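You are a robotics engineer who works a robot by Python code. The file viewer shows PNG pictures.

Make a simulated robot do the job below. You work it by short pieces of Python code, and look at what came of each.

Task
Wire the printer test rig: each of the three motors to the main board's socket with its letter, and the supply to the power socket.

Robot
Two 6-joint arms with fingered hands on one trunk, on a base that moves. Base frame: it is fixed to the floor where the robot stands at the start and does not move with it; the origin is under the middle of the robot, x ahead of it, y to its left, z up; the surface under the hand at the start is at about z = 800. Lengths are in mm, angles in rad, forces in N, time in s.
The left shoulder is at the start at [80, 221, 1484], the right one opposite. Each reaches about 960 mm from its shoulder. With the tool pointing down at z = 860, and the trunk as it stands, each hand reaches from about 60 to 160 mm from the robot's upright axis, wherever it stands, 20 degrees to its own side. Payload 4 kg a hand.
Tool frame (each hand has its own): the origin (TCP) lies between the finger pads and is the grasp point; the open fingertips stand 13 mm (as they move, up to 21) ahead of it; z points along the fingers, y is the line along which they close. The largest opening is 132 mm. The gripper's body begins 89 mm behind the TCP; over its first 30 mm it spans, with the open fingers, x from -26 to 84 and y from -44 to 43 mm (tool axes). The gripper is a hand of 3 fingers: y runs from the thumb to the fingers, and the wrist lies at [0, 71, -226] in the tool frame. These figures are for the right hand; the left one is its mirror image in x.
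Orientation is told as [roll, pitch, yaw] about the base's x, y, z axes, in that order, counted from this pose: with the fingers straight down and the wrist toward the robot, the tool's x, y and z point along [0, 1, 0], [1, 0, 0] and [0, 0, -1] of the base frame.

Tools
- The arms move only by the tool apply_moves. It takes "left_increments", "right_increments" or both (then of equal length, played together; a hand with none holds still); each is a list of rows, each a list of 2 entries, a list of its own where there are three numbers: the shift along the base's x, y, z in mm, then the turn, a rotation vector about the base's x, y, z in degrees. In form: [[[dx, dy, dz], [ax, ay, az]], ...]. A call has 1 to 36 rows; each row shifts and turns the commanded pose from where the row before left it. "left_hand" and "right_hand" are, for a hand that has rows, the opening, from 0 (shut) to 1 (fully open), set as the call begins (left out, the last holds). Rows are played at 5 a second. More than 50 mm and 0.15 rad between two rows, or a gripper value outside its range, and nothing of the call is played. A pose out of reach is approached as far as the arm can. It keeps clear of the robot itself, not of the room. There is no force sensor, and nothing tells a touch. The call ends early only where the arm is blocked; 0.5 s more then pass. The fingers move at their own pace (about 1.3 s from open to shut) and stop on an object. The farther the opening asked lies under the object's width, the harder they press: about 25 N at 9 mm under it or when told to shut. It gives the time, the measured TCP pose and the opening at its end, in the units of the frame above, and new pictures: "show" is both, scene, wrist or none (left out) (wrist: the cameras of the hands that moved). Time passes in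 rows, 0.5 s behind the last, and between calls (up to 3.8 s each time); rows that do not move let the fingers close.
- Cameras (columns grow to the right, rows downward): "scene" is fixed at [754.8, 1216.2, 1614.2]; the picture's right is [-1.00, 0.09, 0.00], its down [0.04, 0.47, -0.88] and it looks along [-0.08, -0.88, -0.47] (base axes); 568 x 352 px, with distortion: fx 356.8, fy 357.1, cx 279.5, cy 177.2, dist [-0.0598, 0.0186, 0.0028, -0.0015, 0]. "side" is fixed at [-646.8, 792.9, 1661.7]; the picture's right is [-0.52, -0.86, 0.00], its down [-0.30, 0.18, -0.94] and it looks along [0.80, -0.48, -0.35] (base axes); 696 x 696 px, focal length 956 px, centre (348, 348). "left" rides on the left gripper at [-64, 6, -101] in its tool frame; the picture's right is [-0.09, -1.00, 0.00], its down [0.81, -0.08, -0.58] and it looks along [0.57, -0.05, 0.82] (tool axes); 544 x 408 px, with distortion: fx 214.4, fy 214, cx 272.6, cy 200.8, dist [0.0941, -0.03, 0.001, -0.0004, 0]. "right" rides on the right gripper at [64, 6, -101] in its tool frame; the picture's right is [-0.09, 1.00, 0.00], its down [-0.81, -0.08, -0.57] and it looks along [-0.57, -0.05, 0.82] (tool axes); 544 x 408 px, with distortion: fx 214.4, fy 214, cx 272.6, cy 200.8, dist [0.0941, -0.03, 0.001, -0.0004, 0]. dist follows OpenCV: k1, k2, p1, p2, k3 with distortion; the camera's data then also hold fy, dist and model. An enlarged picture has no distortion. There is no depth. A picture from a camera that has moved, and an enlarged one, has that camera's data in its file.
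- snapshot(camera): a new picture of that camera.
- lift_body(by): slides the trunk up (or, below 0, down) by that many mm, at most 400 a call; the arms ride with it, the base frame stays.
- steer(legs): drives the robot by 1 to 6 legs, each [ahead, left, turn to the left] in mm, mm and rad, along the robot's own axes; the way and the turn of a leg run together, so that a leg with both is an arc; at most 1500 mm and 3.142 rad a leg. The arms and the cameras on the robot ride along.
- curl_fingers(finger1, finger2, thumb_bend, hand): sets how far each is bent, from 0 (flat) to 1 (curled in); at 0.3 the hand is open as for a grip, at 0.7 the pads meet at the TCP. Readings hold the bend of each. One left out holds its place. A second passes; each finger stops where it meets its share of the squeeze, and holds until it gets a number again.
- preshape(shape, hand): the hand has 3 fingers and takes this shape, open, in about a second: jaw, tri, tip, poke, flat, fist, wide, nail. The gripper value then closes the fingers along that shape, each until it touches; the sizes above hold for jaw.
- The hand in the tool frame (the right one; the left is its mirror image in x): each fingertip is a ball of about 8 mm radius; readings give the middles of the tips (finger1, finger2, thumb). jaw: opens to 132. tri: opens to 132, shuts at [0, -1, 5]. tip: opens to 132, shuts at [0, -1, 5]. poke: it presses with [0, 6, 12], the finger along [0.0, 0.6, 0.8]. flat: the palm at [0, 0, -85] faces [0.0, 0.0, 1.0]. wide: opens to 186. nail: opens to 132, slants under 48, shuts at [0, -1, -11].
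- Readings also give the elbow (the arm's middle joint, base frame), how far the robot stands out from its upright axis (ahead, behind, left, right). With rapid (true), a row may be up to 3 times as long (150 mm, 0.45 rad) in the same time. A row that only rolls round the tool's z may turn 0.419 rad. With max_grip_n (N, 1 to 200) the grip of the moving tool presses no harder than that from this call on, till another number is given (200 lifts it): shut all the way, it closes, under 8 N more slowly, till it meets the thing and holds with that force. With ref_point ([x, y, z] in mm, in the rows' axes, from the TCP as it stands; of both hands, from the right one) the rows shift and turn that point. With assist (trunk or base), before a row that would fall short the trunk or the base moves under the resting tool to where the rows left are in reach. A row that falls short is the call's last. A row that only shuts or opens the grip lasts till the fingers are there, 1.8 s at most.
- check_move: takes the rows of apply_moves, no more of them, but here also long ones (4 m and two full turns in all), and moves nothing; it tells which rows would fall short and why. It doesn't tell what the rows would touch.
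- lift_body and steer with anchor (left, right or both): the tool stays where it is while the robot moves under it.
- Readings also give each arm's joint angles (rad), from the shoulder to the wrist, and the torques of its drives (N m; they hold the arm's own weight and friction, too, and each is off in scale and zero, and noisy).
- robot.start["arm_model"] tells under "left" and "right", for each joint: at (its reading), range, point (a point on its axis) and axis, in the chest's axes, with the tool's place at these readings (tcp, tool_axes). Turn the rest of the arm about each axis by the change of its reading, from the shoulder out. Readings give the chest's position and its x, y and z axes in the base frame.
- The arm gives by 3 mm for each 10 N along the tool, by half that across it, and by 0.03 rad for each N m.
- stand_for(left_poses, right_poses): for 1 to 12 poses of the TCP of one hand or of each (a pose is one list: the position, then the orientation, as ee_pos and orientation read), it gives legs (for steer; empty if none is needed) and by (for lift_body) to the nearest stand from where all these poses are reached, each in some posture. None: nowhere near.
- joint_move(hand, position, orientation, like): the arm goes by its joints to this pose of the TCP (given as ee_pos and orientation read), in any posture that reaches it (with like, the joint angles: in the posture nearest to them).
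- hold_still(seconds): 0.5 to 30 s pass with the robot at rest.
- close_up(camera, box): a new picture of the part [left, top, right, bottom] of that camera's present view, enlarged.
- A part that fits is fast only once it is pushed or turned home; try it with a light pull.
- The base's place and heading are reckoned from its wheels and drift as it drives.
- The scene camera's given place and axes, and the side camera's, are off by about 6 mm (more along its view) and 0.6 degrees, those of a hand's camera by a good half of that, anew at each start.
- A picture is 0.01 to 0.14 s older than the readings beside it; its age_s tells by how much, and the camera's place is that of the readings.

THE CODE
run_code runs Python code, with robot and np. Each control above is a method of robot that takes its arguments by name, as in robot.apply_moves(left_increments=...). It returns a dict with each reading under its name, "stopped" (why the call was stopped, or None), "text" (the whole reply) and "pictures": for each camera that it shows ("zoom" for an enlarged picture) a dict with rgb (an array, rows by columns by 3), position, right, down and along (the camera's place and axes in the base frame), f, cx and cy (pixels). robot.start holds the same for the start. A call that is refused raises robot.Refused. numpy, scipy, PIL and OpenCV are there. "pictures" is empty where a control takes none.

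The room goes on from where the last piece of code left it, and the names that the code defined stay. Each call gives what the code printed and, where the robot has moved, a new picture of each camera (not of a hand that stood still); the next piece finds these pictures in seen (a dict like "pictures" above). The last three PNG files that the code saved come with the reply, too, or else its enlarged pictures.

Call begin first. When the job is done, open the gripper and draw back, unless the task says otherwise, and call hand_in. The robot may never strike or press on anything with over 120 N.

Request:
begin()

```text
The code runs in /workdir/runs/start0.
time_s: 0.0
left_ee_pos: [438.9, 779.3, 1084.7]
left_orientation: [-0.002, 0.003, 0.003]
left_opening: 132.1
left_shape: jaw
left_bend: [0.3, 0.3, 0.3]
left_fingertips: [[-12.7, 73.4, 4.7], [12.2, 74.8, 5.1], [0.0, -75.4, 4.3]]
left_joint angles: [0.918, 1.204, 0.0, 0.265, -0.565, -1.885, -0.981]
left_joint torques: [-0.48, 25.54, -1.61, 4.03, -0.27, -0.41, -0.33]
left_elbow: [302.2, 509.1, 1383.4]
right_ee_pos: [657.8, -44.3, 985.2]
right_orientation: [-0.002, 0.003, 0.0]
right_opening: 131.7
right_shape: jaw
right_bend: [0.3, 0.3, 0.3]
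right_fingertips: [[12.1, 74.1, 4.6], [-12.1, 74.5, 5.0], [0.2, -74.5, 3.5]]
right_joint angles: [-0.265, 1.042, 0.0, 0.302, 0.188, -2.016, 0.286]
right_joint torques: [-0.46, 26.03, 0.38, 6.39, 0.11, -0.4, -0.03]
right_elbow: [410.2, -127.8, 1328.6]
trunk travel left (down, up): [-737.0, 103.0]
robot x, y, heading: [-2.1, 0.8, -0.002]
stands out: [790.0, 290.0, 834.0, 305.0]
chest position: [5.1, 3.2, 1484.0]
chest axes: [[1.0, 0.0, -0.0035], [0.0, 1.0, -0.0022], [0.0035, 0.0022, 1.0]]
at 0 s; pictures: scene, right, left, side
```

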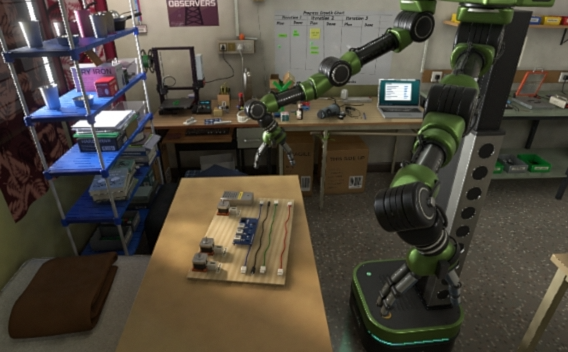

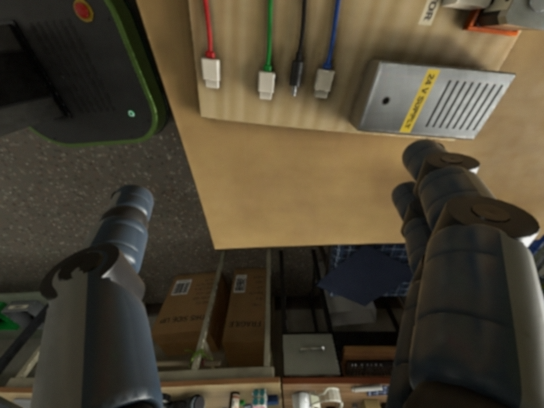

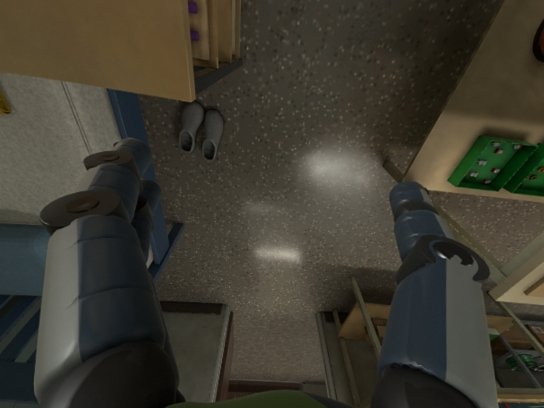

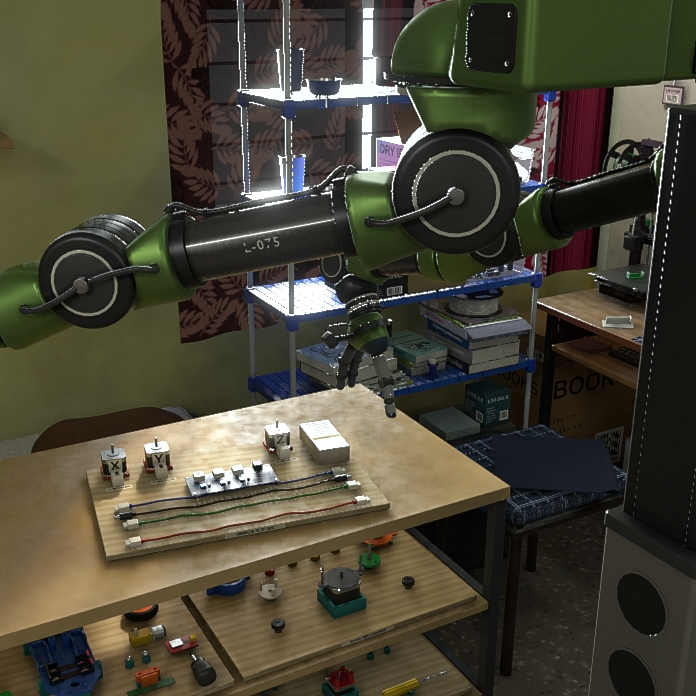

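```python
from PIL import Image
def save(p,name):
    Image.fromarray(p['rgb']).save(name)
r=robot.close_up(camera='side',box=[80,400,250,570]); print(r['text']); save(r['pictures']['zoom'],'a.png')
r=robot.close_up(camera='side',box=[230,390,400,560]); save(r['pictures']['zoom'],'b.png')
r=robot.close_up(camera='scene',box=[175,180,305,295]); save(r['pictures']['zoom'],'c.png')
print(robot.start.keys())
print(robot.start['arm_model'])
print({k:v for k,v in r['pictures']['zoom'].items() if k!='rgb'})
```

```text
4.09 times; it has an f, cx and cy of its own
dict_keys(['stopped', 'text', 'time_s', 'left_ee_pos', 'left_orientation', 'left_opening', 'left_shape', 'left_bend', 'left_fingertips', 'left_joint angles', 'left_joint torques', 'left_elbow', 'right_ee_pos', 'right_orientation', 'right_opening', 'right_shape', 'right_bend', 'right_fingertips', 'right_joint angles', 'right_joint torques', 'right_elbow', 'trunk travel left (down, up)', 'robot x, y, heading', 'stands out', 'chest position', 'chest axes', 'pictures', 'arm_model'])
{'left': {'at': [0.91874, 1.20428, 0.0, 0.26581, -0.56566, -1.88548, -0.9814], 'range': [[-1.8675, 1.8675], [-1.15192, 2.16421], [0.0, 0.0], [0.03491, 2.56563], [-2.86234, 2.86234], [-2.00713, 2.00713], [-3.00197, 3.00197]], 'point': [[74.5, 217.4, 104.5], [74.8, 217.6, 0.9], [138.7, 301.2, -39.0], [295.9, 506.9, -96.7], [359.8, 590.5, -145.0], [500.3, 774.5, -167.5], [455.6, 774.6, -221.4]], 'axis': [[-0.0035, -0.0022, 1.0], [0.7949, -0.6068, 0.0014], [0.0, 0.0, 0.0], [0.7949, -0.6068, 0.0014], [-0.6041, -0.7911, 0.0967], [0.6403, -0.5539, -0.5322], [0.6382, -0.002, 0.7699]], 'slides': [False, False, False, False, False, False, False], 'tcp': [430.9, 775.1, -393.5], 'tool_axes': [[-0.0004, 1.0, 0.003], [1.0, 0.0004, 0.006], [0.006, 0.003, -1.0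]]}, 'right': {'at': [-0.26564, 1.04144, 0.0, 0.30247, 0.18832, -2.01551, 0.28693], 'range': [[-1.8675, 1.8675], [-1.15192, 2.16421], [0.0, 0.0], [0.03491, 2.56563], [-2.86234, 2.86234], [-2.00713, 2.00713], [-3.00197, 3.00197]], 'point': [[74.5, -224.3, 103.5], [74.8, -224.1, -0.1], [168.7, -198.5, -56.5], [406.2, -133.8, -155.4], [501.0, -107.9, -216.6], [719.9, -48.3, -268.0], [675.2, -48.1, -321.9]], 'axis': [[0.0035, 0.0022, -1.0], [0.2625, -0.9649, -0.0012], [0.0, 0.0, 0.0], [0.2625, -0.9649, -0.0012], [0.941, 0.2562, -0.2212], [0.2178, -0.9585, -0.1837], [-0.6387, 0.0023, -0.7694]], 'slides': [False, False, False, False, False, False, False], 'tcp': [650.4, -47.6, -494.0], 'tool_axes': [[-0.0001, 1.0, 0.0031], [1.0, 0.0001, 0.0053], [0.0053, 0.0031, -1.0]]}}
{'position': array([ 754.8, 1216.2, 1614.2]), 'right': array([-0.9957,  0.0924,  0.    ]), 'down': array([ 0.0437,  0.4703, -0.8814]), 'along': array([-0.0815, -0.8776, -0.4723]), 'f': 1082.2, 'cx': 404.6, 'cy': -8.4, 'age_s': 0.028}
at 0 s; pictures: a.png, b.png, c.png
```

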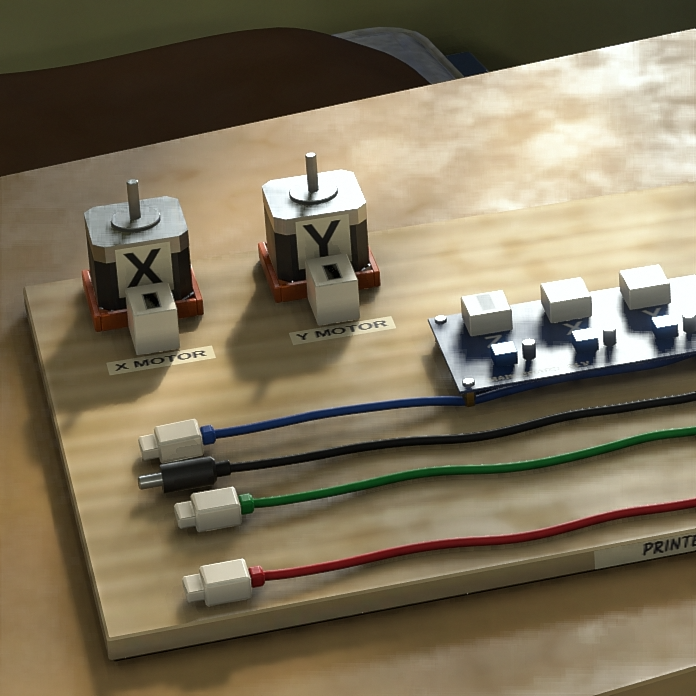

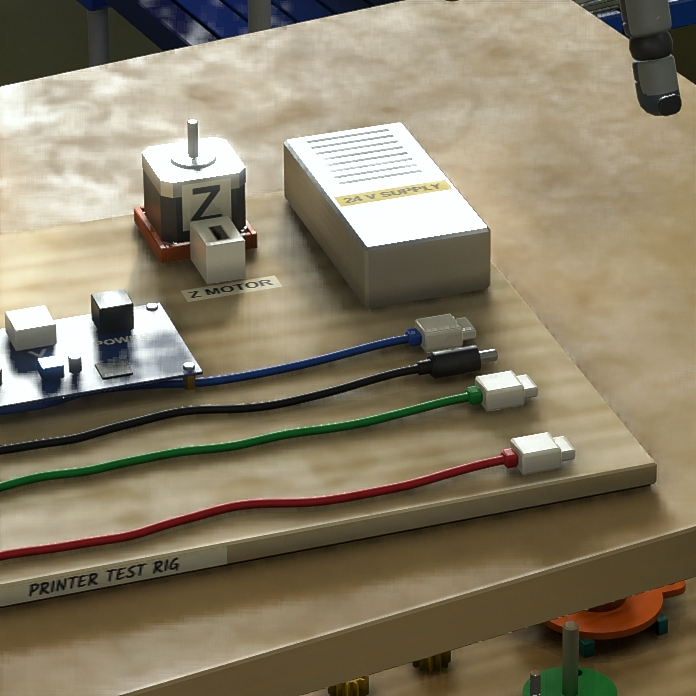

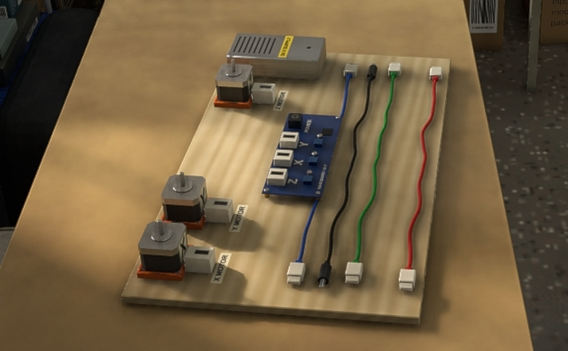

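```python
r=robot.close_up(camera='side',box=[180,440,296,520]); save(r['pictures']['zoom'],'a.png')
r=robot.close_up(camera='scene',box=[215,205,275,255]); save(r['pictures']['zoom'],'b.png')
r=robot.close_up(camera='right',box=[180,0,360,130]); save(r['pictures']['zoom'],'c.png')
print({k:v for k,v in r['pictures']['zoom'].items() if k!='rgb'})
print({k:v for k,v in robot.start['pictures']['right'].items() if k!='rgb'})
```

```text
{'position': array([ 664.7,   22.4, 1085.5]), 'right': array([ 0.9957, -0.0921, -0.0019]), 'down': array([-0.0742, -0.8145,  0.5754]), 'along': array([-0.0545, -0.5728, -0.8178]), 'f': 663.1, 'cx': 279.4, 'cy': 607.3, 'age_s': 0.039}
{'position': array([ 664.7,   22.4, 1085.5]), 'right': array([ 0.9957, -0.0921, -0.0019]), 'down': array([-0.0742, -0.8145,  0.5754]), 'along': array([-0.0545, -0.5728, -0.8178]), 'f': 214.4, 'cx': 272.6, 'cy': 200.8, 'fy': 214.0, 'dist': array([ 0.0941, -0.03  ,  0.001 , -0.0004,  0.    ]), 'model': 'radial', 'age_s': 0.039}
at 0 s; pictures: a.png, b.png, c.png
```

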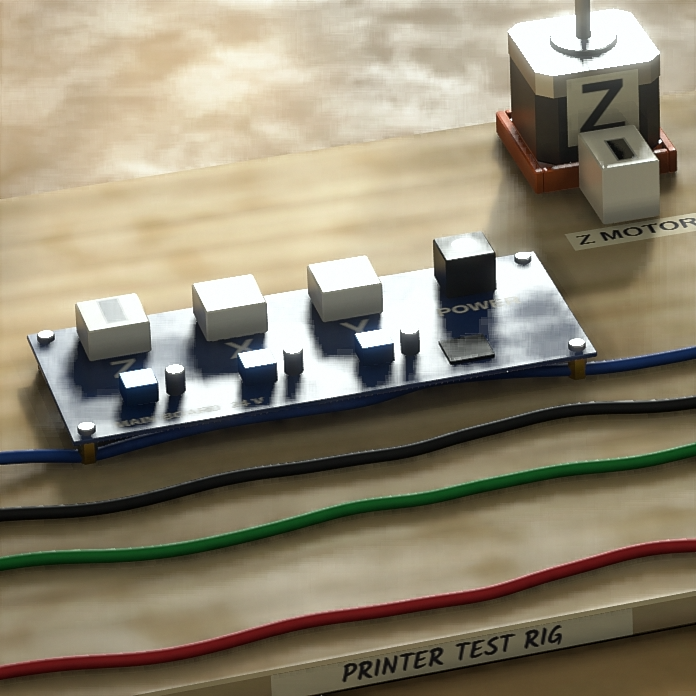

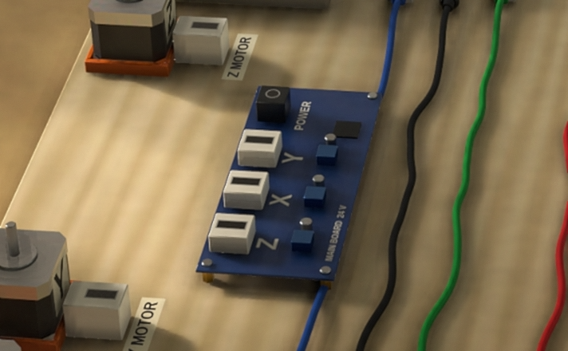

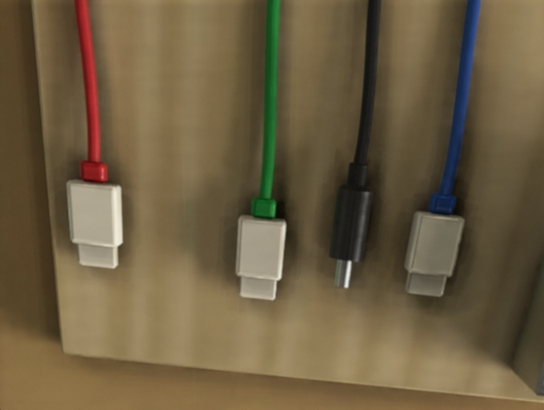

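```python
import cv2
from scipy.spatial.transform import Rotation as Rot
np.set_printoptions(precision=2,suppress=True,linewidth=160)
def ray(p,u,v):
    if 'dist' in p:
        K=np.array([[p['f'],0,p['cx']],[0,p.get('fy',p['f']),p['cy']],[0,0,1]])
        x,y=cv2.undistortPoints(np.array([[[u,v]]],float),K,np.array(p['dist']))[0,0]
    else:
        x,y=(u-p['cx'])/p['f'],(v-p['cy'])/p['f']
    d=np.array(p['right'])*x+np.array(p['down'])*y+np.array(p['along'])
    return np.array(p['position'],float),d/np.linalg.norm(d)
def tri(rs):
    A=np.zeros((3,3));b=np.zeros(3)
    for o,d in rs:
        M=np.eye(3)-np.outer(d,d);A+=M;b+=M@o
    X=np.linalg.solve(A,b)
    return X,[round(float(np.linalg.norm(np.cross(X-o,d))),2) for o,d in rs]
def onz(r,z):
    o,d=r; return o+d*(z-o[2])/d[2]
S=robot.start['pictures']
pts={'Xsock':((117,474),(221,239)),'Ysock':((161,466),(225,227)),'Zsock':((283,447),(236,200)),
'bZ':((199,472),(239,220)),'bP':((257,462),(242.5,207)),'redL':((135,542),(268,243)),'redR':((361,500),(275,196.5))}
zs=robot.close_up(camera='scene',box=[175,180,305,295])['pictures']['zoom']
zp={'Xsock':(200,252),'Ysock':(219,202),'Zsock':(265,86),'bZ':(278,173),'bP':(295,117),'redL':(407,276),'redR':(436,72)}
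for k in pts:
    print(k,tri([ray(S['side'],*pts[k][0]),ray(zs,*zp[k])]))
for sh in ['tri','tip','nail']:
    r=robot.preshape(shape=sh,hand='left'); print(sh,r['left_fingertips'],r['left_opening'],r['left_bend'])
    r=robot.apply_moves(left_increments=[[[0,0,0],[0,0,0]]],left_hand=0.15,show='wrist'); print(sh,r['left_fingertips'],r['left_opening'],r['left_bend'])
    save(r['pictures']['left'],sh+'.png')
```

```text
Xsock (array([883.4 , 354.19, 852.89]), [5.25, 5.25])
Ysock (array([868.65, 276.75, 854.33]), [4.71, 4.71])
Zsock (array([823.83,  49.77, 853.9 ]), [4.57, 4.57])
bZ (array([805.9 , 229.51, 855.33]), [2.58, 2.58])
bP (array([786.28, 123.35, 856.44]), [3.07, 3.07])
redL (array([673.97, 393.95, 837.35]), [6.78, 6.78])
redR (array([599.92,  13.27, 837.83]), [5.35, 5.35])
tri [[-12.7, 73.4, 4.7], [12.2, 74.8, 5.1], [0.0, -75.4, 4.3]] 132.1 [0.3, 0.3, 0.3]
tri [[-12.0, 17.9, 4.8], [12.1, 17.5, 5.3], [-0.4, -18.9, 4.5]] 19.2 [0.64, 0.64, 0.64]
tip [[-12.0, 72.4, 5.9], [12.0, 71.6, 5.5], [0.3, -73.5, 5.5]] 131.0 [0.31, 0.31, 0.3]
tip [[-12.0, 17.3, 5.5], [12.4, 17.1, 5.3], [0.2, -17.2, 4.0]] 17.4 [0.64, 0.64, 0.65]
nail [[-12.5, 72.3, 5.9], [11.7, 72.3, 5.9], [-0.6, -74.5, 5.1]] 131.7 [0.31, 0.31, 0.24]
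nail [[-11.8, 17.2, -11.3], [12.7, 17.1, -11.0], [0.2, -19.2, -12.3]] 20.0 [0.7, 0.7, 0.48]
at 11 s; pictures: scene, left, side, tri.png, tip.png, nail.png
```

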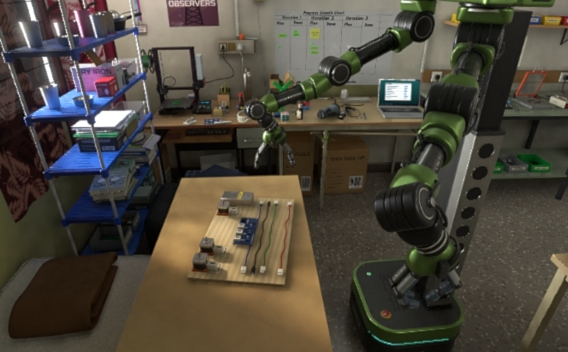

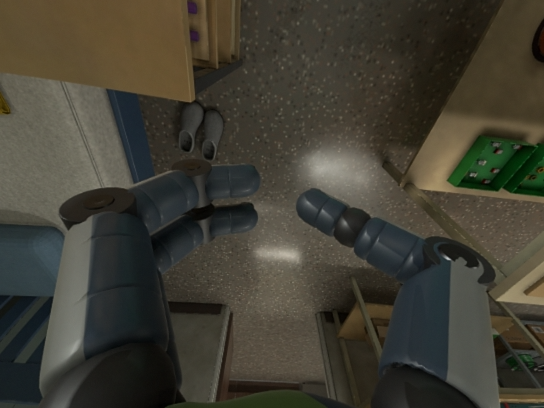

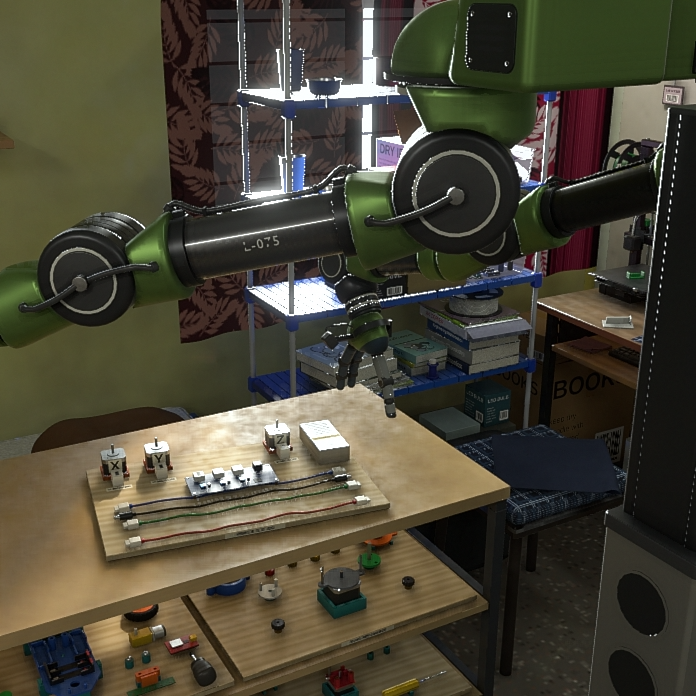

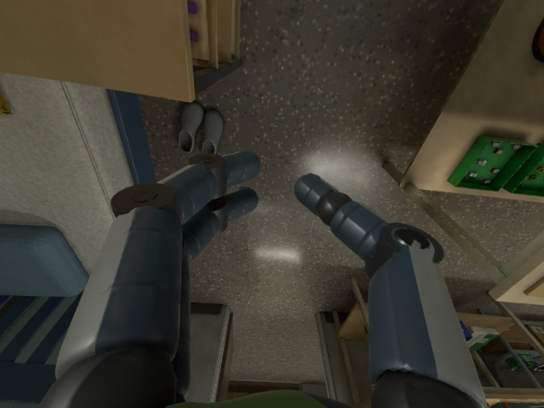

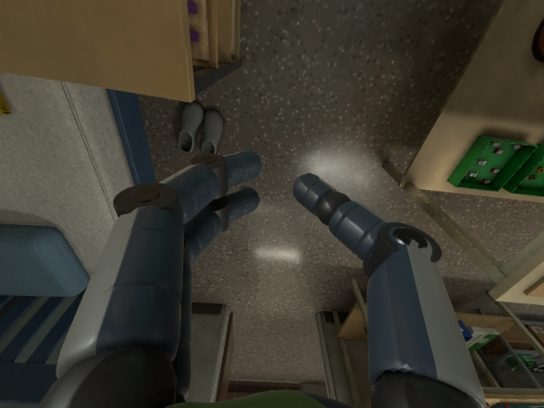

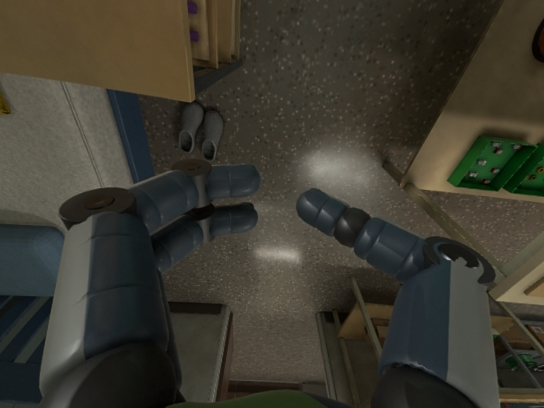

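```python
R0=np.array([[0,1,0],[1,0,0],[0,0,-1]],float).T
def Rrpy(o): return Rot.from_euler('xyz',o).as_matrix()@R0
def rpy(R): return Rot.from_matrix(R@R0.T).as_euler('xyz')
def Rx(d): return Rot.from_euler('x',d,degrees=True).as_matrix()
def Ry(d): return Rot.from_euler('y',d,degrees=True).as_matrix()
def Rz(d): return Rot.from_euler('z',d,degrees=True).as_matrix()
ST={'r':r}
def pose(h,r=None):
    r=r or ST['r']; return np.array(r[h+'_ee_pos'],float),Rrpy(r[h+'_orientation'])
AM=robot.start['arm_model']
def fk(h,q,full=False):
    m=AM[h]; T=np.eye(4); P=[]
    for i in range(7):
        p=np.array(m['point'][i]); P.append((T@np.r_[p,1])[:3])
        if i==2: continue
        a=np.array(m['axis'][i]);a=a/np.linalg.norm(a)
        R=Rot.from_rotvec(a*(q[i]-m['at'][i])).as_matrix()
        M=np.eye(4);M[:3,:3]=R;M[:3,3]=p-R@p;T=T@M
    pos=(T@np.r_[m['tcp'],1])[:3]; R=T[:3,:3]@np.array(m['tool_axes']).T
    return (pos,R,P) if full else (pos,R)
for h in ['left','right']:
    p,R=fk(h,r[h+'_joint angles']); C=np.array(r['chest axes']).T
    print(C@p+r['chest position'],r[h+'_ee_pos'])
for z in (800,815):
  for uv in [(0,632),(510,487),(345,387),(0,442)]:
    print(z,uv,onz(ray(S['side'],*uv),z))
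  for uv in [(298,175),(330,350),(181,177),(124,350)]:
    print(z,'scene',uv,onz(ray(S['scene'],*uv),z))
  print('right',onz(ray(S['right'],215,249),z),onz(ray(S['right'],137,0),z))
for uv in [(352,268),(360,330),(460,335)]:
    print(onz(ray(S['scene'],*uv),300))
```

```text
[ 433.66  777.88 1087.11] [438.6, 779.2, 1084.6]
[654.23 -45.88 988.19] [657.6, -44.1, 985.2]
800 (0, 632) [592.83 630.17 800.  ]
800 (510, 487) [ 547.58 -278.04  800.  ]
800 (345, 387) [1118.19 -262.03  800.  ]
800 (0, 442) [1232.72  491.55  800.  ]
800 scene (298, 175) [ 522.12 -311.03  800.  ]
800 scene (330, 350) [571.69 644.45 800.  ]
800 scene (181, 177) [1090.13 -343.71  800.  ]
800 scene (124, 350) [1097.71  598.41  800.  ]
right [ 525.76 -279.82  800.  ] [539.77  65.36 800.  ]
815 (0, 632) [571.25 633.01 815.  ]
815 (510, 487) [ 526.78 -259.39  815.  ]
815 (345, 387) [1087.47 -243.67  815.  ]
815 (0, 442) [1200.    496.79  815.  ]
815 scene (298, 175) [ 526.41 -282.89  815.  ]
815 scene (330, 350) [575.06 654.98 815.  ]
815 scene (181, 177) [1083.95 -314.97  815.  ]
815 scene (124, 350) [1091.39  609.79  815.  ]
right [ 533.06 -263.94  815.  ] [546.33  63.1  815.  ]
[ 238.59 -175.76  300.  ]
[307.76 210.08 300.  ]
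[-118.73  283.1   300.  ]
at 11 s; pictures: none, as the robot has not moved
```

```python
from scipy.optimize import least_squares
IDX=[0,1,3,4,5,6]
def ik(h,pos,R,chest,heading=0,q0=None,n=12,seed=0):
    m=AM[h]; lo=np.array([m['range'][i][0] for i in IDX]);hi=np.array([m['range'][i][1] for i in IDX])
    C=Rz(np.degrees(heading)); pt=C.T@(np.array(pos)-chest); Rt=C.T@R
    def f(x):
        q=np.zeros(7);q[IDX]=x;p,RR=fk(h,q)
        return np.r_[(p-pt)/200,Rot.from_matrix(RR@Rt.T).as_rotvec()]
    rng=np.random.default_rng(seed); sols=[]
    starts=[np.clip(np.array(q0)[IDX],lo+1e-3,hi-1e-3)] if q0 is not None else [lo+(hi-lo)*rng.uniform(.1,.9,6) for _ in range(n)]
    for s in starts:
        o=least_squares(f,s,bounds=(lo,hi),max_nfev=40)
        if o.cost<1e-6 and not any(np.abs(o.x-x).max()<0.05 for x in sols): sols.append(o.x)
    return [(x,float(np.minimum(x-lo,hi-x).min())) for x in sols]
import time
t=time.time()
for h in ['right']:
  for yaw in (-11,169):
    for roll in (-50,0,50):
      for pos in ([700,30,850],[750,390,850],[810,190,870]):
        R=Rz(-11)@Rx(roll)@Rz(yaw+11)@R0
        s=ik(h,pos,R,np.array([125,200,1350]),n=6)
        print(h,yaw,roll,pos,[(np.round(x,1).tolist(),round(m,2)) for x,m in s])
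print(time.time()-t)
```

```text
right -11 -50 [700, 30, 850] []
right -11 -50 [750, 390, 850] []
right -11 -50 [810, 190, 870] []
right -11 0 [700, 30, 850] []
right -11 0 [750, 390, 850] []
right -11 0 [810, 190, 870] []
right -11 50 [700, 30, 850] []
right -11 50 [750, 390, 850] []
right -11 50 [810, 190, 870] []
right 169 -50 [700, 30, 850] [([-0.5, 0.4, 1.2, 2.1, 1.4, 0.4], 0.56)]
right 169 -50 [750, 390, 850] []
right 169 -50 [810, 190, 870] []
right 169 0 [700, 30, 850] []
right 169 0 [750, 390, 850] [([-0.7, 0.8, 0.7, 2.5, 1.1, 1.1], 0.32)]
right 169 0 [810, 190, 870] [([-0.4, 0.6, 1.2, 2.7, 1.2, 0.6], 0.12)]
right 169 50 [700, 30, 850] [([0.3, 0.1, 1.7, -2.3, 1.0, 0.1], 0.54)]
right 169 50 [750, 390, 850] [([-0.5, 0.4, 1.2, 0.0, -0.6, -2.1], 0.89)]
right 169 50 [810, 190, 870] [([-0.1, 0.4, 1.3, -2.6, 0.8, 0.4], 0.28), ([-0.1, 0.4, 1.3, 0.6, -0.8, -2.7], 0.28)]
5.679371118545532
at 11 s; pictures: none, as the robot has not moved
```

```python
def rows_to(p0,R0_,p1,R1,step=30,astep=7.5,nmin=1):
    rv=Rot.from_matrix(R1@R0_.T).as_rotvec(degrees=True); d=np.array(p1,float)-p0
    n=max(nmin,int(np.ceil(np.linalg.norm(d)/step)),int(np.ceil(np.linalg.norm(rv)/astep)))
    return [[(d/n).tolist(),(rv/n).tolist()] for _ in range(n)]
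def play(h,rows,grip=None,**kw):
    r=None
    for i in range(0,len(rows),36):
        a={h+'_increments':rows[i:i+36]}
        if grip is not None and i==0: a[h+'_hand']=grip
        r=robot.apply_moves(**a,**kw); ST['r']=r
        if r['stopped']: print('STOPPED',r['stopped']); break
    return r
def goto(h,p,R=None,grip=None,step=30,astep=7.5,check=False,**kw):
    p0,Rc=pose(h); R=Rc if R is None else R
    rows=rows_to(p0,Rc,p,R,step,astep)
    if check:
        print(robot.check_move(**{h+'_increments':rows[:36]})['text']); return
    r=play(h,rows,grip,**kw)
    p1,R1=pose(h)
    print(h,'at',p1,'err',p1-p,Rot.from_matrix(R1@R.T).as_rotvec(degrees=True),'open',r[h+'_opening'])
    return r
goto('right',[660,60,930],Rx(30)@R0,check=True)
goto('right',[660,60,930],R0,check=True)
```

```text
right hand would fall short: row 1, 2, 3, 4, 5 (row 1: the arm is stretched; short by 12.0 mm and 0.052 rad; no clear posture reaches the last pose from here; it does with the base 450.0 mm ahead and 0.0 to the left; it does with the tool turned by [0.0, -0.454, -0.262] rad about the base axes; with assist the robot looks for a place from which the rows are in reach)
right fingertips at the last pose, as now bent (base frame): [[730.0, 72.0, 934.0], [730.0, 51.0, 922.0], [581.0, 61.0, 929.0]]
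right hand would fall short: row 1, 2, 3, 4 (row 1: joint 5 at its end (1 is at the shoulder); short by 26.0 mm and 0.0 rad; no clear posture reaches the last pose from here; it does with the base 600.0 mm ahead and 0.0 to the left; with assist the robot looks for a place from which the rows are in reach)
right fingertips at the last pose, as now bent (base frame): [[730.0, 71.0, 928.0], [730.0, 47.0, 927.0], [581.0, 59.0, 928.0]]
at 11 s; pictures: scene, side
```

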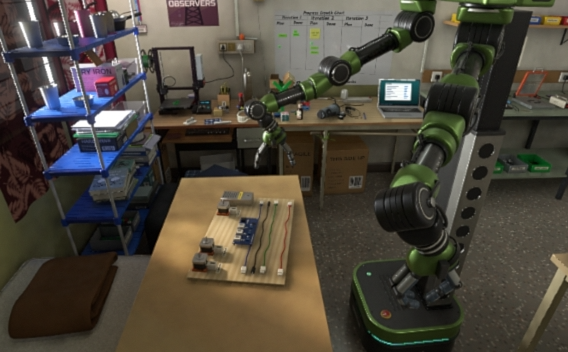

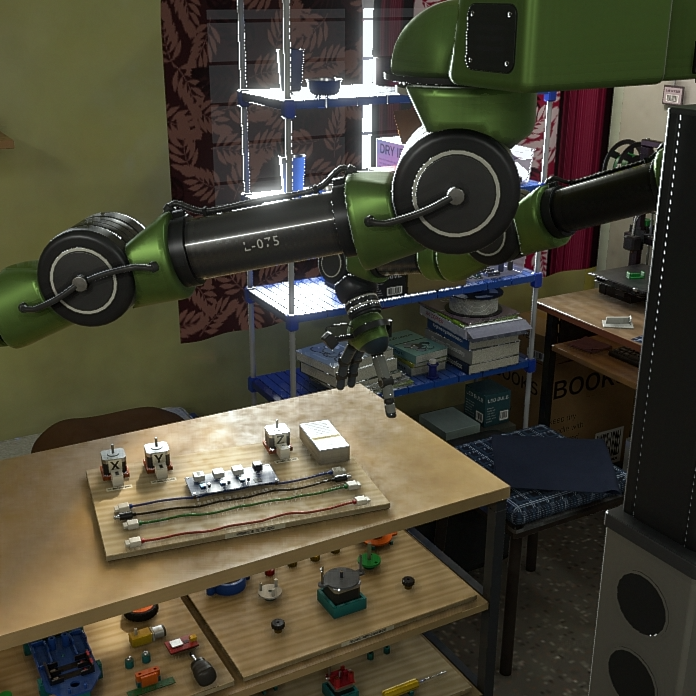

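```python
def rodr(a,t):
    K=np.array([[0,-a[2],a[1]],[a[2],0,-a[0]],[-a[1],a[0],0]]); return np.eye(3)+np.sin(t)*K+(1-np.cos(t))*K@K
MD={}
for h in AM:
    m=AM[h]; ax=np.array(m['axis'])[IDX]; ax/=np.linalg.norm(ax,axis=1)[:,None]
    U,_,Vt=np.linalg.svd(np.array(m['tool_axes']).T)
    MD[h]=dict(ax=ax,pt=np.array(m['point'])[IDX],at=np.array(m['at'])[IDX],lo=np.array(m['range'])[IDX,0],hi=np.array(m['range'])[IDX,1],tcp=np.array(m['tcp']),R=U@Vt)
def fkj(h,x):
    m=MD[h];R=np.eye(3);t=np.zeros(3);A=[];P=[]
    for i in range(6):
        A.append(R@m['ax'][i]);P.append(R@m['pt'][i]+t)
        Ri=rodr(m['ax'][i],x[i]-m['at'][i]); t=t+R@(m['pt'][i]-Ri@m['pt'][i]);R=R@Ri
    p=R@m['tcp']+t;A=np.array(A);P=np.array(P)
    return p,R@m['R'],np.vstack([np.cross(A,p-P).T/200,A.T]),P
def ik1(h,pt,Rt,x,it=30):
    m=MD[h];x=np.array(x,float)
    for k in range(it):
        p,R,J,P=fkj(h,x); e=np.r_[(pt-p)/200,cv2.Rodrigues(Rt@R.T)[0].ravel()]
        if np.abs(e).max()<1e-3: return x
        dx=J.T@np.linalg.solve(J@J.T+0.002*np.eye(6),e); dx*=min(1,0.6/np.abs(dx).max())
        x=np.clip(x+dx,m['lo'],m['hi'])
    return None
def iks(h,pos,R,chest,heading=0,n=14):
    m=MD[h];C=Rz(heading);pt=C.T@(np.array(pos)-chest);Rt=C.T@R;sols=[];rng=np.random.default_rng(0)
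    for k in range(n):
        x=np.array([0,.4,1.2,rng.uniform(-2.6,2.6),rng.uniform(-1.8,1.8),rng.uniform(-2.8,2.8)])
        x=ik1(h,pt,Rt,x)
        if x is not None and not any(np.abs(x-y).max()<.1 for y in sols): sols.append(x)
    return sols
z=robot.close_up(camera='right',box=[190,40,350,110])['pictures']['zoom']; save(z,'a.png'); print(z['rgb'].shape,z['f'])
t=time.time()
for chest in ([150,200,1400],):
  for h in ['right']:
    for roll in (-50,-25,0,25,50,80):
      for pos in ([620,10,850],[700,0,850],[750,390,850],[810,190,870],[880,350,870]):
        R=Rz(-11)@Rx(roll)@Rz(180)@R0
        print(h,roll,pos,[np.round(x,1).tolist() for x in iks(h,pos,R,np.array(chest),n=8)])
print(time.time()-t)
```

```text
(410, 544, 3) 747.5
right -50 [620, 10, 850] [[-0.5, 0.1, 1.5, -1.1, -1.5, -2.7], [-0.5, 0.1, 1.5, 2.1, 1.5, 0.4]]
right -50 [700, 0, 850] [[-0.4, 0.3, 1.2, -1.1, -1.4, -2.7], [-0.4, 0.3, 1.2, 2.1, 1.4, 0.4]]
right -50 [750, 390, 850] []
right -50 [810, 190, 870] []
right -50 [880, 350, 870] []
right -25 [620, 10, 850] [[-0.4, -0.0, 1.8, -0.7, -1.4, -2.7], [-0.4, -0.0, 1.8, 2.4, 1.4, 0.4]]
right -25 [700, 0, 850] [[-0.3, 0.2, 1.6, -0.7, -1.3, -2.8], [-0.3, 0.2, 1.6, 2.5, 1.3, 0.4]]
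right -25 [750, 390, 850] []
right -25 [810, 190, 870] [[-0.5, 0.8, 0.7, -0.8, -1.2, -2.4], [-0.5, 0.8, 0.7, 2.3, 1.2, 0.8]]
right -25 [880, 350, 870] []
right 0 [620, 10, 850] [[-0.1, -0.1, 2.0, -0.2, -1.2, -2.8]]
right 0 [700, 0, 850] [[-0.1, 0.1, 1.7, -0.2, -1.1, -2.8]]
right 0 [750, 390, 850] [[-0.8, 0.8, 0.6, -0.6, -1.1, -2.0], [-0.8, 0.8, 0.6, 2.5, 1.1, 1.2]]
right 0 [810, 190, 870] [[-0.4, 0.5, 1.2, -0.4, -1.1, -2.5], [-0.4, 0.5, 1.2, 2.7, 1.1, 0.7]]
right 0 [880, 350, 870] []
right 25 [620, 10, 850] [[0.2, -0.2, 2.0, -2.8, 1.0, 0.1]]
right 25 [700, 0, 850] [[0.1, 0.0, 1.7, 0.3, -1.0, -3.0], [0.1, 0.0, 1.7, -2.8, 1.0, 0.1]]
right 25 [750, 390, 850] [[-0.7, 0.5, 1.1, -0.4, -0.9, -2.0], [-0.7, 0.5, 1.1, 2.8, 0.9, 1.1]]
right 25 [810, 190, 870] [[-0.3, 0.4, 1.3, 0.0, -0.9, -2.5]]
right 25 [880, 350, 870] [[-0.5, 0.9, 0.4, -0.3, -0.5, -2.1], [-0.5, 0.9, 0.4, 2.9, 0.5, 1.0]]
right 50 [620, 10, 850] [[0.4, -0.2, 1.8, -2.2, 1.1, -0.1]]
right 50 [700, 0, 850] [[0.3, 0.0, 1.5, -2.2, 1.0, -0.1]]
right 50 [750, 390, 850] [[-0.5, 0.3, 1.2, 0.0, -0.4, -2.1]]
right 50 [810, 190, 870] [[-0.1, 0.3, 1.3, 0.6, -0.7, -2.8], [-0.1, 0.3, 1.3, -2.5, 0.7, 0.3]]
right 50 [880, 350, 870] [[-0.4, 0.7, 0.6, 0.5, -0.3, -2.7], [-0.4, 0.7, 0.6, -2.6, 0.3, 0.5]]
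right 80 [620, 10, 850] [[0.5, -0.1, 1.3, -1.6, 1.2, -0.4], [0.5, -0.1, 1.3, 1.5, -1.2, 2.8]]
right 80 [700, 0, 850] [[0.5, 0.1, 1.1, -1.6, 1.1, -0.4], [0.5, 0.1, 1.1, 1.6, -1.1, 2.7]]
right 80 [750, 390, 850] [[-0.5, 0.3, 0.8, -0.6, 0.3, -1.1], [-0.5, 0.3, 0.8, 2.5, -0.3, 2.0]]
right 80 [810, 190, 870] [[-0.0, 0.3, 0.9, -1.3, 0.7, -0.5], [-0.0, 0.3, 0.9, 1.8, -0.7, 2.6]]
right 80 [880, 350, 870] []
1.6850411891937256
at 11 s; pictures: a.png
```

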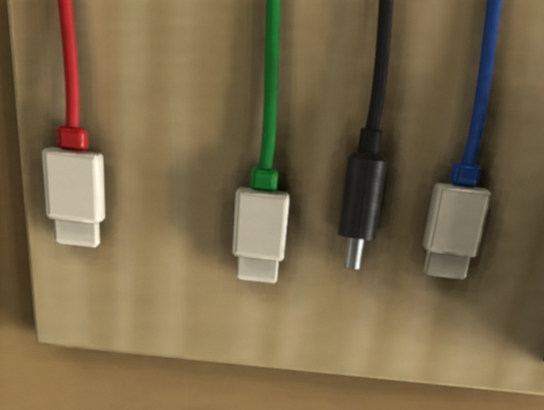

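```python
YAW=-11.
def Rpinch(h,tilt,yaw=None,psi=22.):
    # tilt>0: tool z leans toward the camera side (pick); tilt<0: insertion
    yaw=YAW if yaw is None else yaw
    s=1 if h=='right' else -1
    return Rz(yaw)@Rx(-s*tilt)@Rz(180+s*psi)@R0
def path_ok(h,wps,chest,heading):
    out=[]
    for x in iks(h,*wps[0],chest,heading,n=8):
        C=Rz(heading);m=MD[h];mg=9;ok=True;x0=x.copy();sing=9
        for (p0,Ra),(p1,Rb) in zip(wps[:-1],wps[1:]):
            rv=Rot.from_matrix(Rb@Ra.T).as_rotvec()
            for s in np.linspace(0,1,7)[1:]:
                x=ik1(h,C.T@(np.array(p0)*(1-s)+np.array(p1)*s-chest),C.T@Rot.from_rotvec(rv*s).as_matrix()@Ra,x)
                if x is None: ok=False;break
                mg=min(mg,np.minimum(x-m['lo'],m['hi']-x).min());sing=min(sing,abs(x[4]))
            if not ok:break
        if ok: out.append((round(mg,2),round(sing,2),np.round(x0,1).tolist(),np.round(x,1).tolist()))
    return out
for by in (0,100,200,300):
  for hd in (0,-11):
    ch=np.array([170,by,1380.])
    print('stand',by,hd)
    for h,a,b in [('right',[600,13,830],[800,195,860]),('right',[690,0,830],[824,50,860]),('left',[674,394,830],[883,354,860]),('left',[760,380,830],[806,230,860])]:
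        print('   ',h,b,path_ok(h,[(a,Rpinch(h,55)),(np.array(b)+[0,0,60],Rpinch(h,-35)),(b,Rpinch(h,-35))],ch,hd))
```

```text
stand 0 0
    right [800, 195, 860] [(np.float64(0.27), np.float64(0.54), [-0.9, 0.4, 1.0, -0.9, -1.7, -2.7], [-0.6, 0.5, 1.1, 0.1, -0.5, -2.6])]
    right [824, 50, 860] []
    left [883, 354, 860] []
    left [806, 230, 860] [(np.float64(0.5), np.float64(1.02), [0.0, 0.1, 1.5, -0.5, -0.8, 2.4], [0.3, 0.5, 1.1, 1.0, -1.4, 2.3])]
stand 0 -11
    right [800, 195, 860] [(np.float64(0.28), np.float64(0.44), [-1.1, 0.6, 0.8, -0.9, -1.6, -2.7], [-0.7, 0.6, 0.9, 0.2, -0.4, -2.7])]
    right [824, 50, 860] []
    left [883, 354, 860] []
    left [806, 230, 860] [(np.float64(0.48), np.float64(1.04), [0.3, -0.0, 1.6, -0.4, -0.8, 2.3], [0.6, 0.4, 1.2, 1.0, -1.4, 2.4])]
stand 100 0
    right [800, 195, 860] [(np.float64(0.1), np.float64(0.65), [-0.8, 0.2, 1.4, -0.9, -1.6, -2.9], [-0.4, 0.3, 1.3, 0.4, -0.7, -2.9])]
    right [824, 50, 860] []
    left [883, 354, 860] []
    left [806, 230, 860] [(np.float64(0.37), np.float64(1.08), [-0.2, 0.1, 1.5, -0.7, -1.0, 2.7], [0.1, 0.4, 1.2, 1.0, -1.2, 2.5])]
stand 100 -11
    right [800, 195, 860] [(np.float64(0.03), np.float64(0.59), [-0.9, 0.3, 1.2, -0.9, -1.6, -2.9], [-0.6, 0.5, 1.1, 0.4, -0.6, -3.0])]
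    right [824, 50, 860] []
    left [883, 354, 860] [(np.float64(0.56), np.float64(1.08), [-0.0, -0.2, 1.8, -0.6, -1.0, 2.6], [0.6, 0.7, 0.7, 1.1, -1.3, 2.2])]
    left [806, 230, 860] [(np.float64(0.36), np.float64(1.09), [-0.0, 0.0, 1.6, -0.6, -1.0, 2.6], [0.4, 0.3, 1.4, 1.0, -1.3, 2.5])]
stand 200 0
    right [800, 195, 860] []
    right [824, 50, 860] []
    left [883, 354, 860] [(np.float64(0.26), np.float64(1.13), [-0.5, -0.0, 1.6, -0.8, -1.2, 2.9], [0.2, 0.7, 0.6, 1.1, -1.1, 2.3])]
    left [806, 230, 860] [(np.float64(0.21), np.float64(1.07), [-0.4, 0.2, 1.3, -0.8, -1.1, 2.9], [-0.1, 0.4, 1.2, 0.9, -1.1, 2.6])]
stand 200 -11
    right [800, 195, 860] []
    right [824, 50, 860] []
    left [883, 354, 860] [(np.float64(0.27), np.float64(1.18), [-0.3, -0.1, 1.7, -0.8, -1.2, 2.9], [0.4, 0.6, 0.9, 1.0, -1.2, 2.4])]
    left [806, 230, 860] [(np.float64(0.22), np.float64(1.13), [-0.2, 0.1, 1.5, -0.8, -1.1, 2.9], [0.2, 0.3, 1.4, 0.9, -1.1, 2.6])]
stand 300 0
    right [800, 195, 860] []
    right [824, 50, 860] [(np.float64(0.09), np.float64(1.08), [-0.2, 0.1, 1.5, -0.8, -1.2, 3.0], [0.3, 0.4, 1.3, 0.9, -1.1, 2.6])]
    left [883, 354, 860] []
    left [806, 230, 860] []
stand 300 -11
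    right [800, 195, 860] []
    right [824, 50, 860] []
    left [883, 354, 860] []
    left [806, 230, 860] []
at 11 s; pictures: none, as the robot has not moved
```

```python
def chest(): return np.array(ST['r']['chest position'])
def heading(): return np.degrees(ST['r']['robot x, y, heading'][2])
def jm(h,p,R,like=None):
    if like is None:
        s=iks(h,p,R,chest(),heading()); s=[x for x in s if x[4]<0] or s
        x=s[0]; like=[x[0],x[1],0,x[2],x[3],x[4],x[5]]
    r=robot.joint_move(hand=h,position=[float(a) for a in p],orientation=[float(a) for a in rpy(R)],like=[float(a) for a in like]); ST['r']=r
    print(h,r['stopped'],r[h+'_ee_pos'],r[h+'_joint angles']); return r
jm('right',[560,0,1080],Rx(-10)@Rz(169)@R0)
jm('left',[540,480,1100],Rx(10)@Rz(169)@R0)
```

```text
right None [559.1, 0.2, 1081.1] [-0.586, 0.394, 0.0, 1.74, -0.593, -1.632, -2.618]
left None [541.3, 480.4, 1100.6] [0.541, 0.342, 0.0, 1.904, 0.325, -1.627, 2.464]
at 20 s; pictures: scene, right, left, side
```

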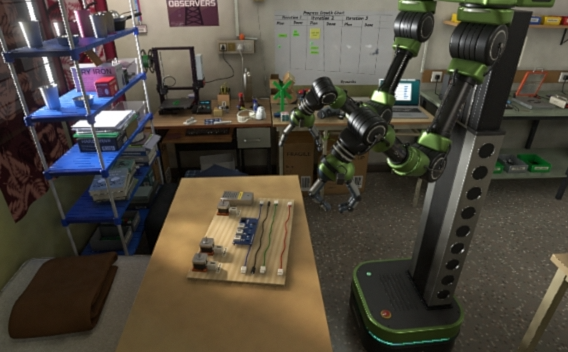

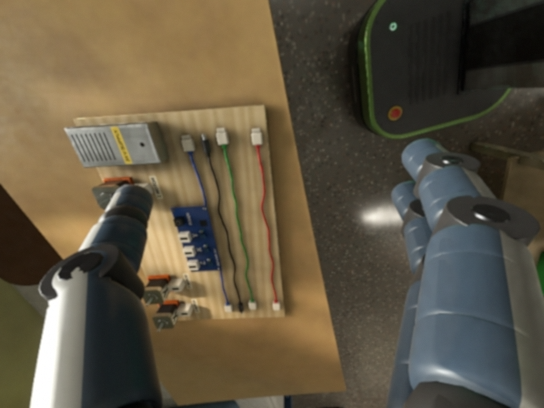

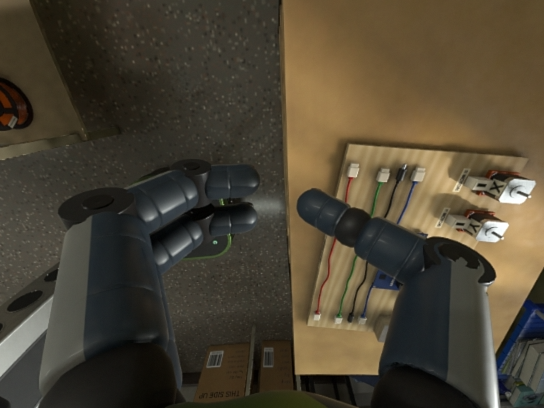

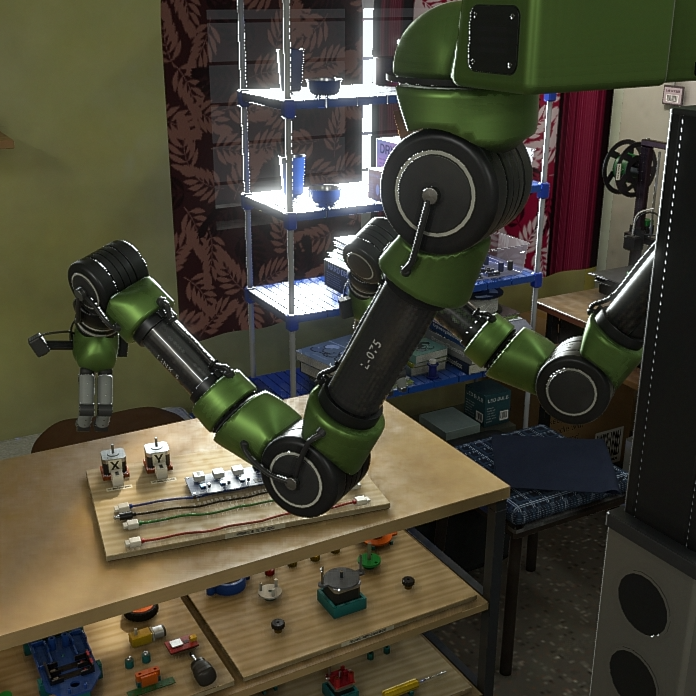

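```python
r=robot.preshape(shape='jaw',hand='left')
r=robot.steer(legs=[[170,0,0]]); ST['r']=r; print(r['stopped'],r['robot x, y, heading'])
r=robot.lift_body(by=-70); ST['r']=r; print(r['text'])
r=goto('right',[730,170,960],Rz(-11)@Rx(-25)@Rz(180)@R0,show='wrist')
print(r['right_joint angles'])
```

```text
None [164.2, 0.1, -0.005]
time_s: 25.1
left_ee_pos: [706.0, 479.5, 1031.6]
left_orientation: [-0.171, -0.035, 2.947]
left_opening: 131.1
left_shape: jaw
left_bend: [0.3, 0.3, 0.29]
left_fingertips: [[-12.6, 73.3, 4.8], [12.4, 73.2, 4.6], [0.2, -75.4, 3.5]]
left_joint angles: [0.539, 0.342, 0.0, 1.909, 0.323, -1.63, 2.466]
left_joint torques: [-0.23, 13.63, -1.44, 3.62, 0.34, 0.55, -0.34]
left_elbow: [385.9, 302.5, 1072.4]
right_ee_pos: [724.7, -0.1, 1011.3]
right_orientation: [0.169, 0.033, 2.949]
right_opening: 131.7
right_shape: jaw
right_bend: [0.3, 0.3, 0.3]
right_fingertips: [[12.1, 74.1, 4.6], [-12.1, 74.5, 5.0], [0.2, -74.5, 3.5]]
right_joint angles: [-0.588, 0.394, 0.0, 1.74, -0.597, -1.634, -2.618]
right_joint torques: [-0.37, 17.99, 0.02, 6.49, -0.53, 0.62, 0.08]
right_elbow: [393.8, -119.0, 1080.3]
trunk travel left (down, up): [-665.0, 175.0]
robot x, y, heading: [164.3, 0.1, -0.005]
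stands out: [646.0, 290.0, 548.0, 318.0]
chest position: [168.5, 2.8, 1413.5]
chest axes: [[1.0, -0.0017, -0.0028], [0.0017, 1.0, -0.0014], [0.0028, 0.0014, 1.0]]
right at [731.  169.7 959.7] err [ 1.  -0.3 -0.3] [-0.06 -0.11  0.08] open 131.7
[-0.855, 0.892, 0.0, 0.668, -0.803, -1.518, -2.231]
at 27 s; pictures: scene, right, left, side
```

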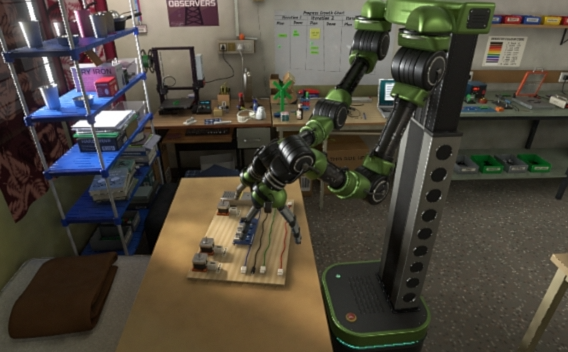

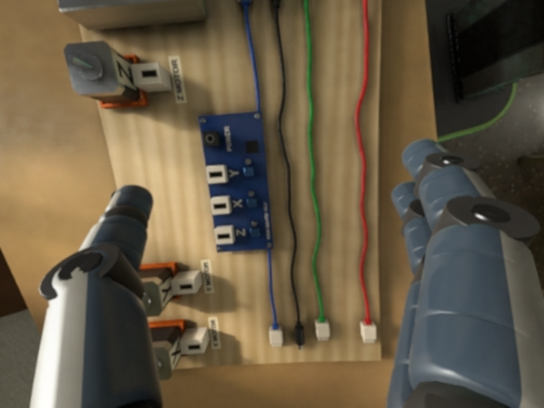

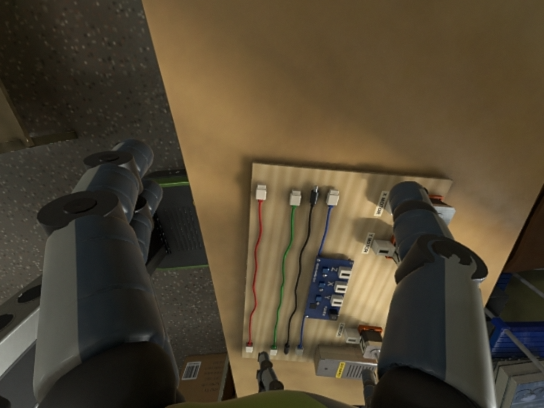

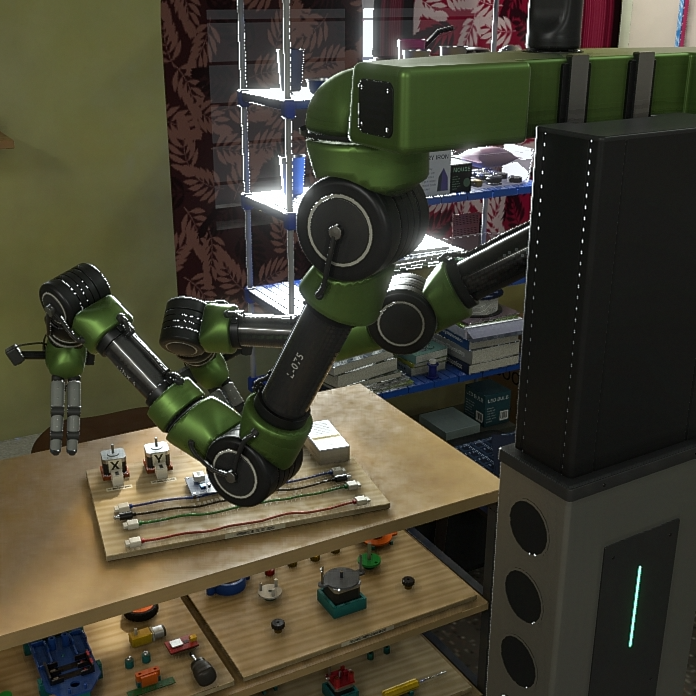

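```python
def proj(p,X):
    X=np.atleast_2d(np.array(X,float))-np.array(p['position']); c=np.stack([X@p['right'],X@p['down'],X@p['along']],1)
    x,y=c[:,0]/c[:,2],c[:,1]/c[:,2]
    if 'dist' in p:
        k1,k2,p1,p2,k3=p['dist'];r2=x*x+y*y;g=1+k1*r2+k2*r2*r2
        x,y=x*g+2*p1*x*y+p2*(r2+2*x*x),y*g+p1*(r2+2*y*y)+2*p2*x*y
    return np.stack([p['f']*x+p['cx'],p.get('fy',p['f'])*y+p['cy']],1)
def snap(c):
    return robot.snapshot(camera=c)['pictures'][c]
def zoom(c,X,mag=4,base=None,name=None):
    base=base or snap(c); H,W=base['rgb'].shape[:2]
    u,v=proj(base,X)[0] if len(X)==3 else X
    w,hh=W/mag/2,H/mag/2; u=np.clip(u,w,W-w);v=np.clip(v,hh,H-hh)
    z=robot.close_up(camera=c,box=[float(u-w),float(v-hh),float(u+w),float(v+hh)])['pictures']['zoom']
    if c in('left','right'): z['tcp']=pose(c); z['hand']=c
    if name: save(z,name)
    return z
def sheet(zs,name,cols=2):
    ims=[z['rgb'] if isinstance(z,dict) else z for z in zs]
    H=max(i.shape[0] for i in ims);W=max(i.shape[1] for i in ims);rows=(len(ims)+cols-1)//cols
    out=np.zeros((H*rows,W*cols,3),np.uint8)
    for k,i in enumerate(ims): out[(k//cols)*H:(k//cols)*H+i.shape[0],(k%cols)*W:(k%cols)*W+i.shape[1]]=i[...,:3]
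    Image.fromarray(out).save(name)
b=snap('right'); print({k:v for k,v in b.items() if k!='rgb'})
z1=zoom('right',(236,150),5,b);z2=zoom('right',(240,220),5,b);z3=zoom('right',(150,75),5,b);z4=zoom('right',(300,335),5,b)
sheet([z1,z2,z3,z4],'a.png')
print({k:v for k,v in z1.items() if k!='rgb'})
```

```text
{'position': array([ 722.4,  157.3, 1079. ]), 'right': array([-0.96,  0.27, -0.04]), 'down': array([0.26, 0.95, 0.18]), 'along': array([ 0.09,  0.16, -0.98]), 'f': 214.4, 'cx': 272.6, 'cy': 200.8, 'fy': 214.0, 'dist': array([ 0.09, -0.03,  0.  , -0.  ,  0.  ]), 'model': 'radial', 'age_s': 0.023}
{'position': array([ 722.4,  157.3, 1079. ]), 'right': array([-0.96,  0.27, -0.04]), 'down': array([0.26, 0.95, 0.18]), 'along': array([ 0.09,  0.16, -0.98]), 'f': 1087.0, 'cx': 453.7, 'cy': 458.9, 'age_s': 0.023, 'tcp': (array([731. , 169.7, 959.7]), array([[-0.17, -0.98, -0.08],
       [-0.89,  0.19, -0.42],
       [ 0.42, -0.  , -0.91]])), 'hand': 'right'}
at 27 s; pictures: a.png
```

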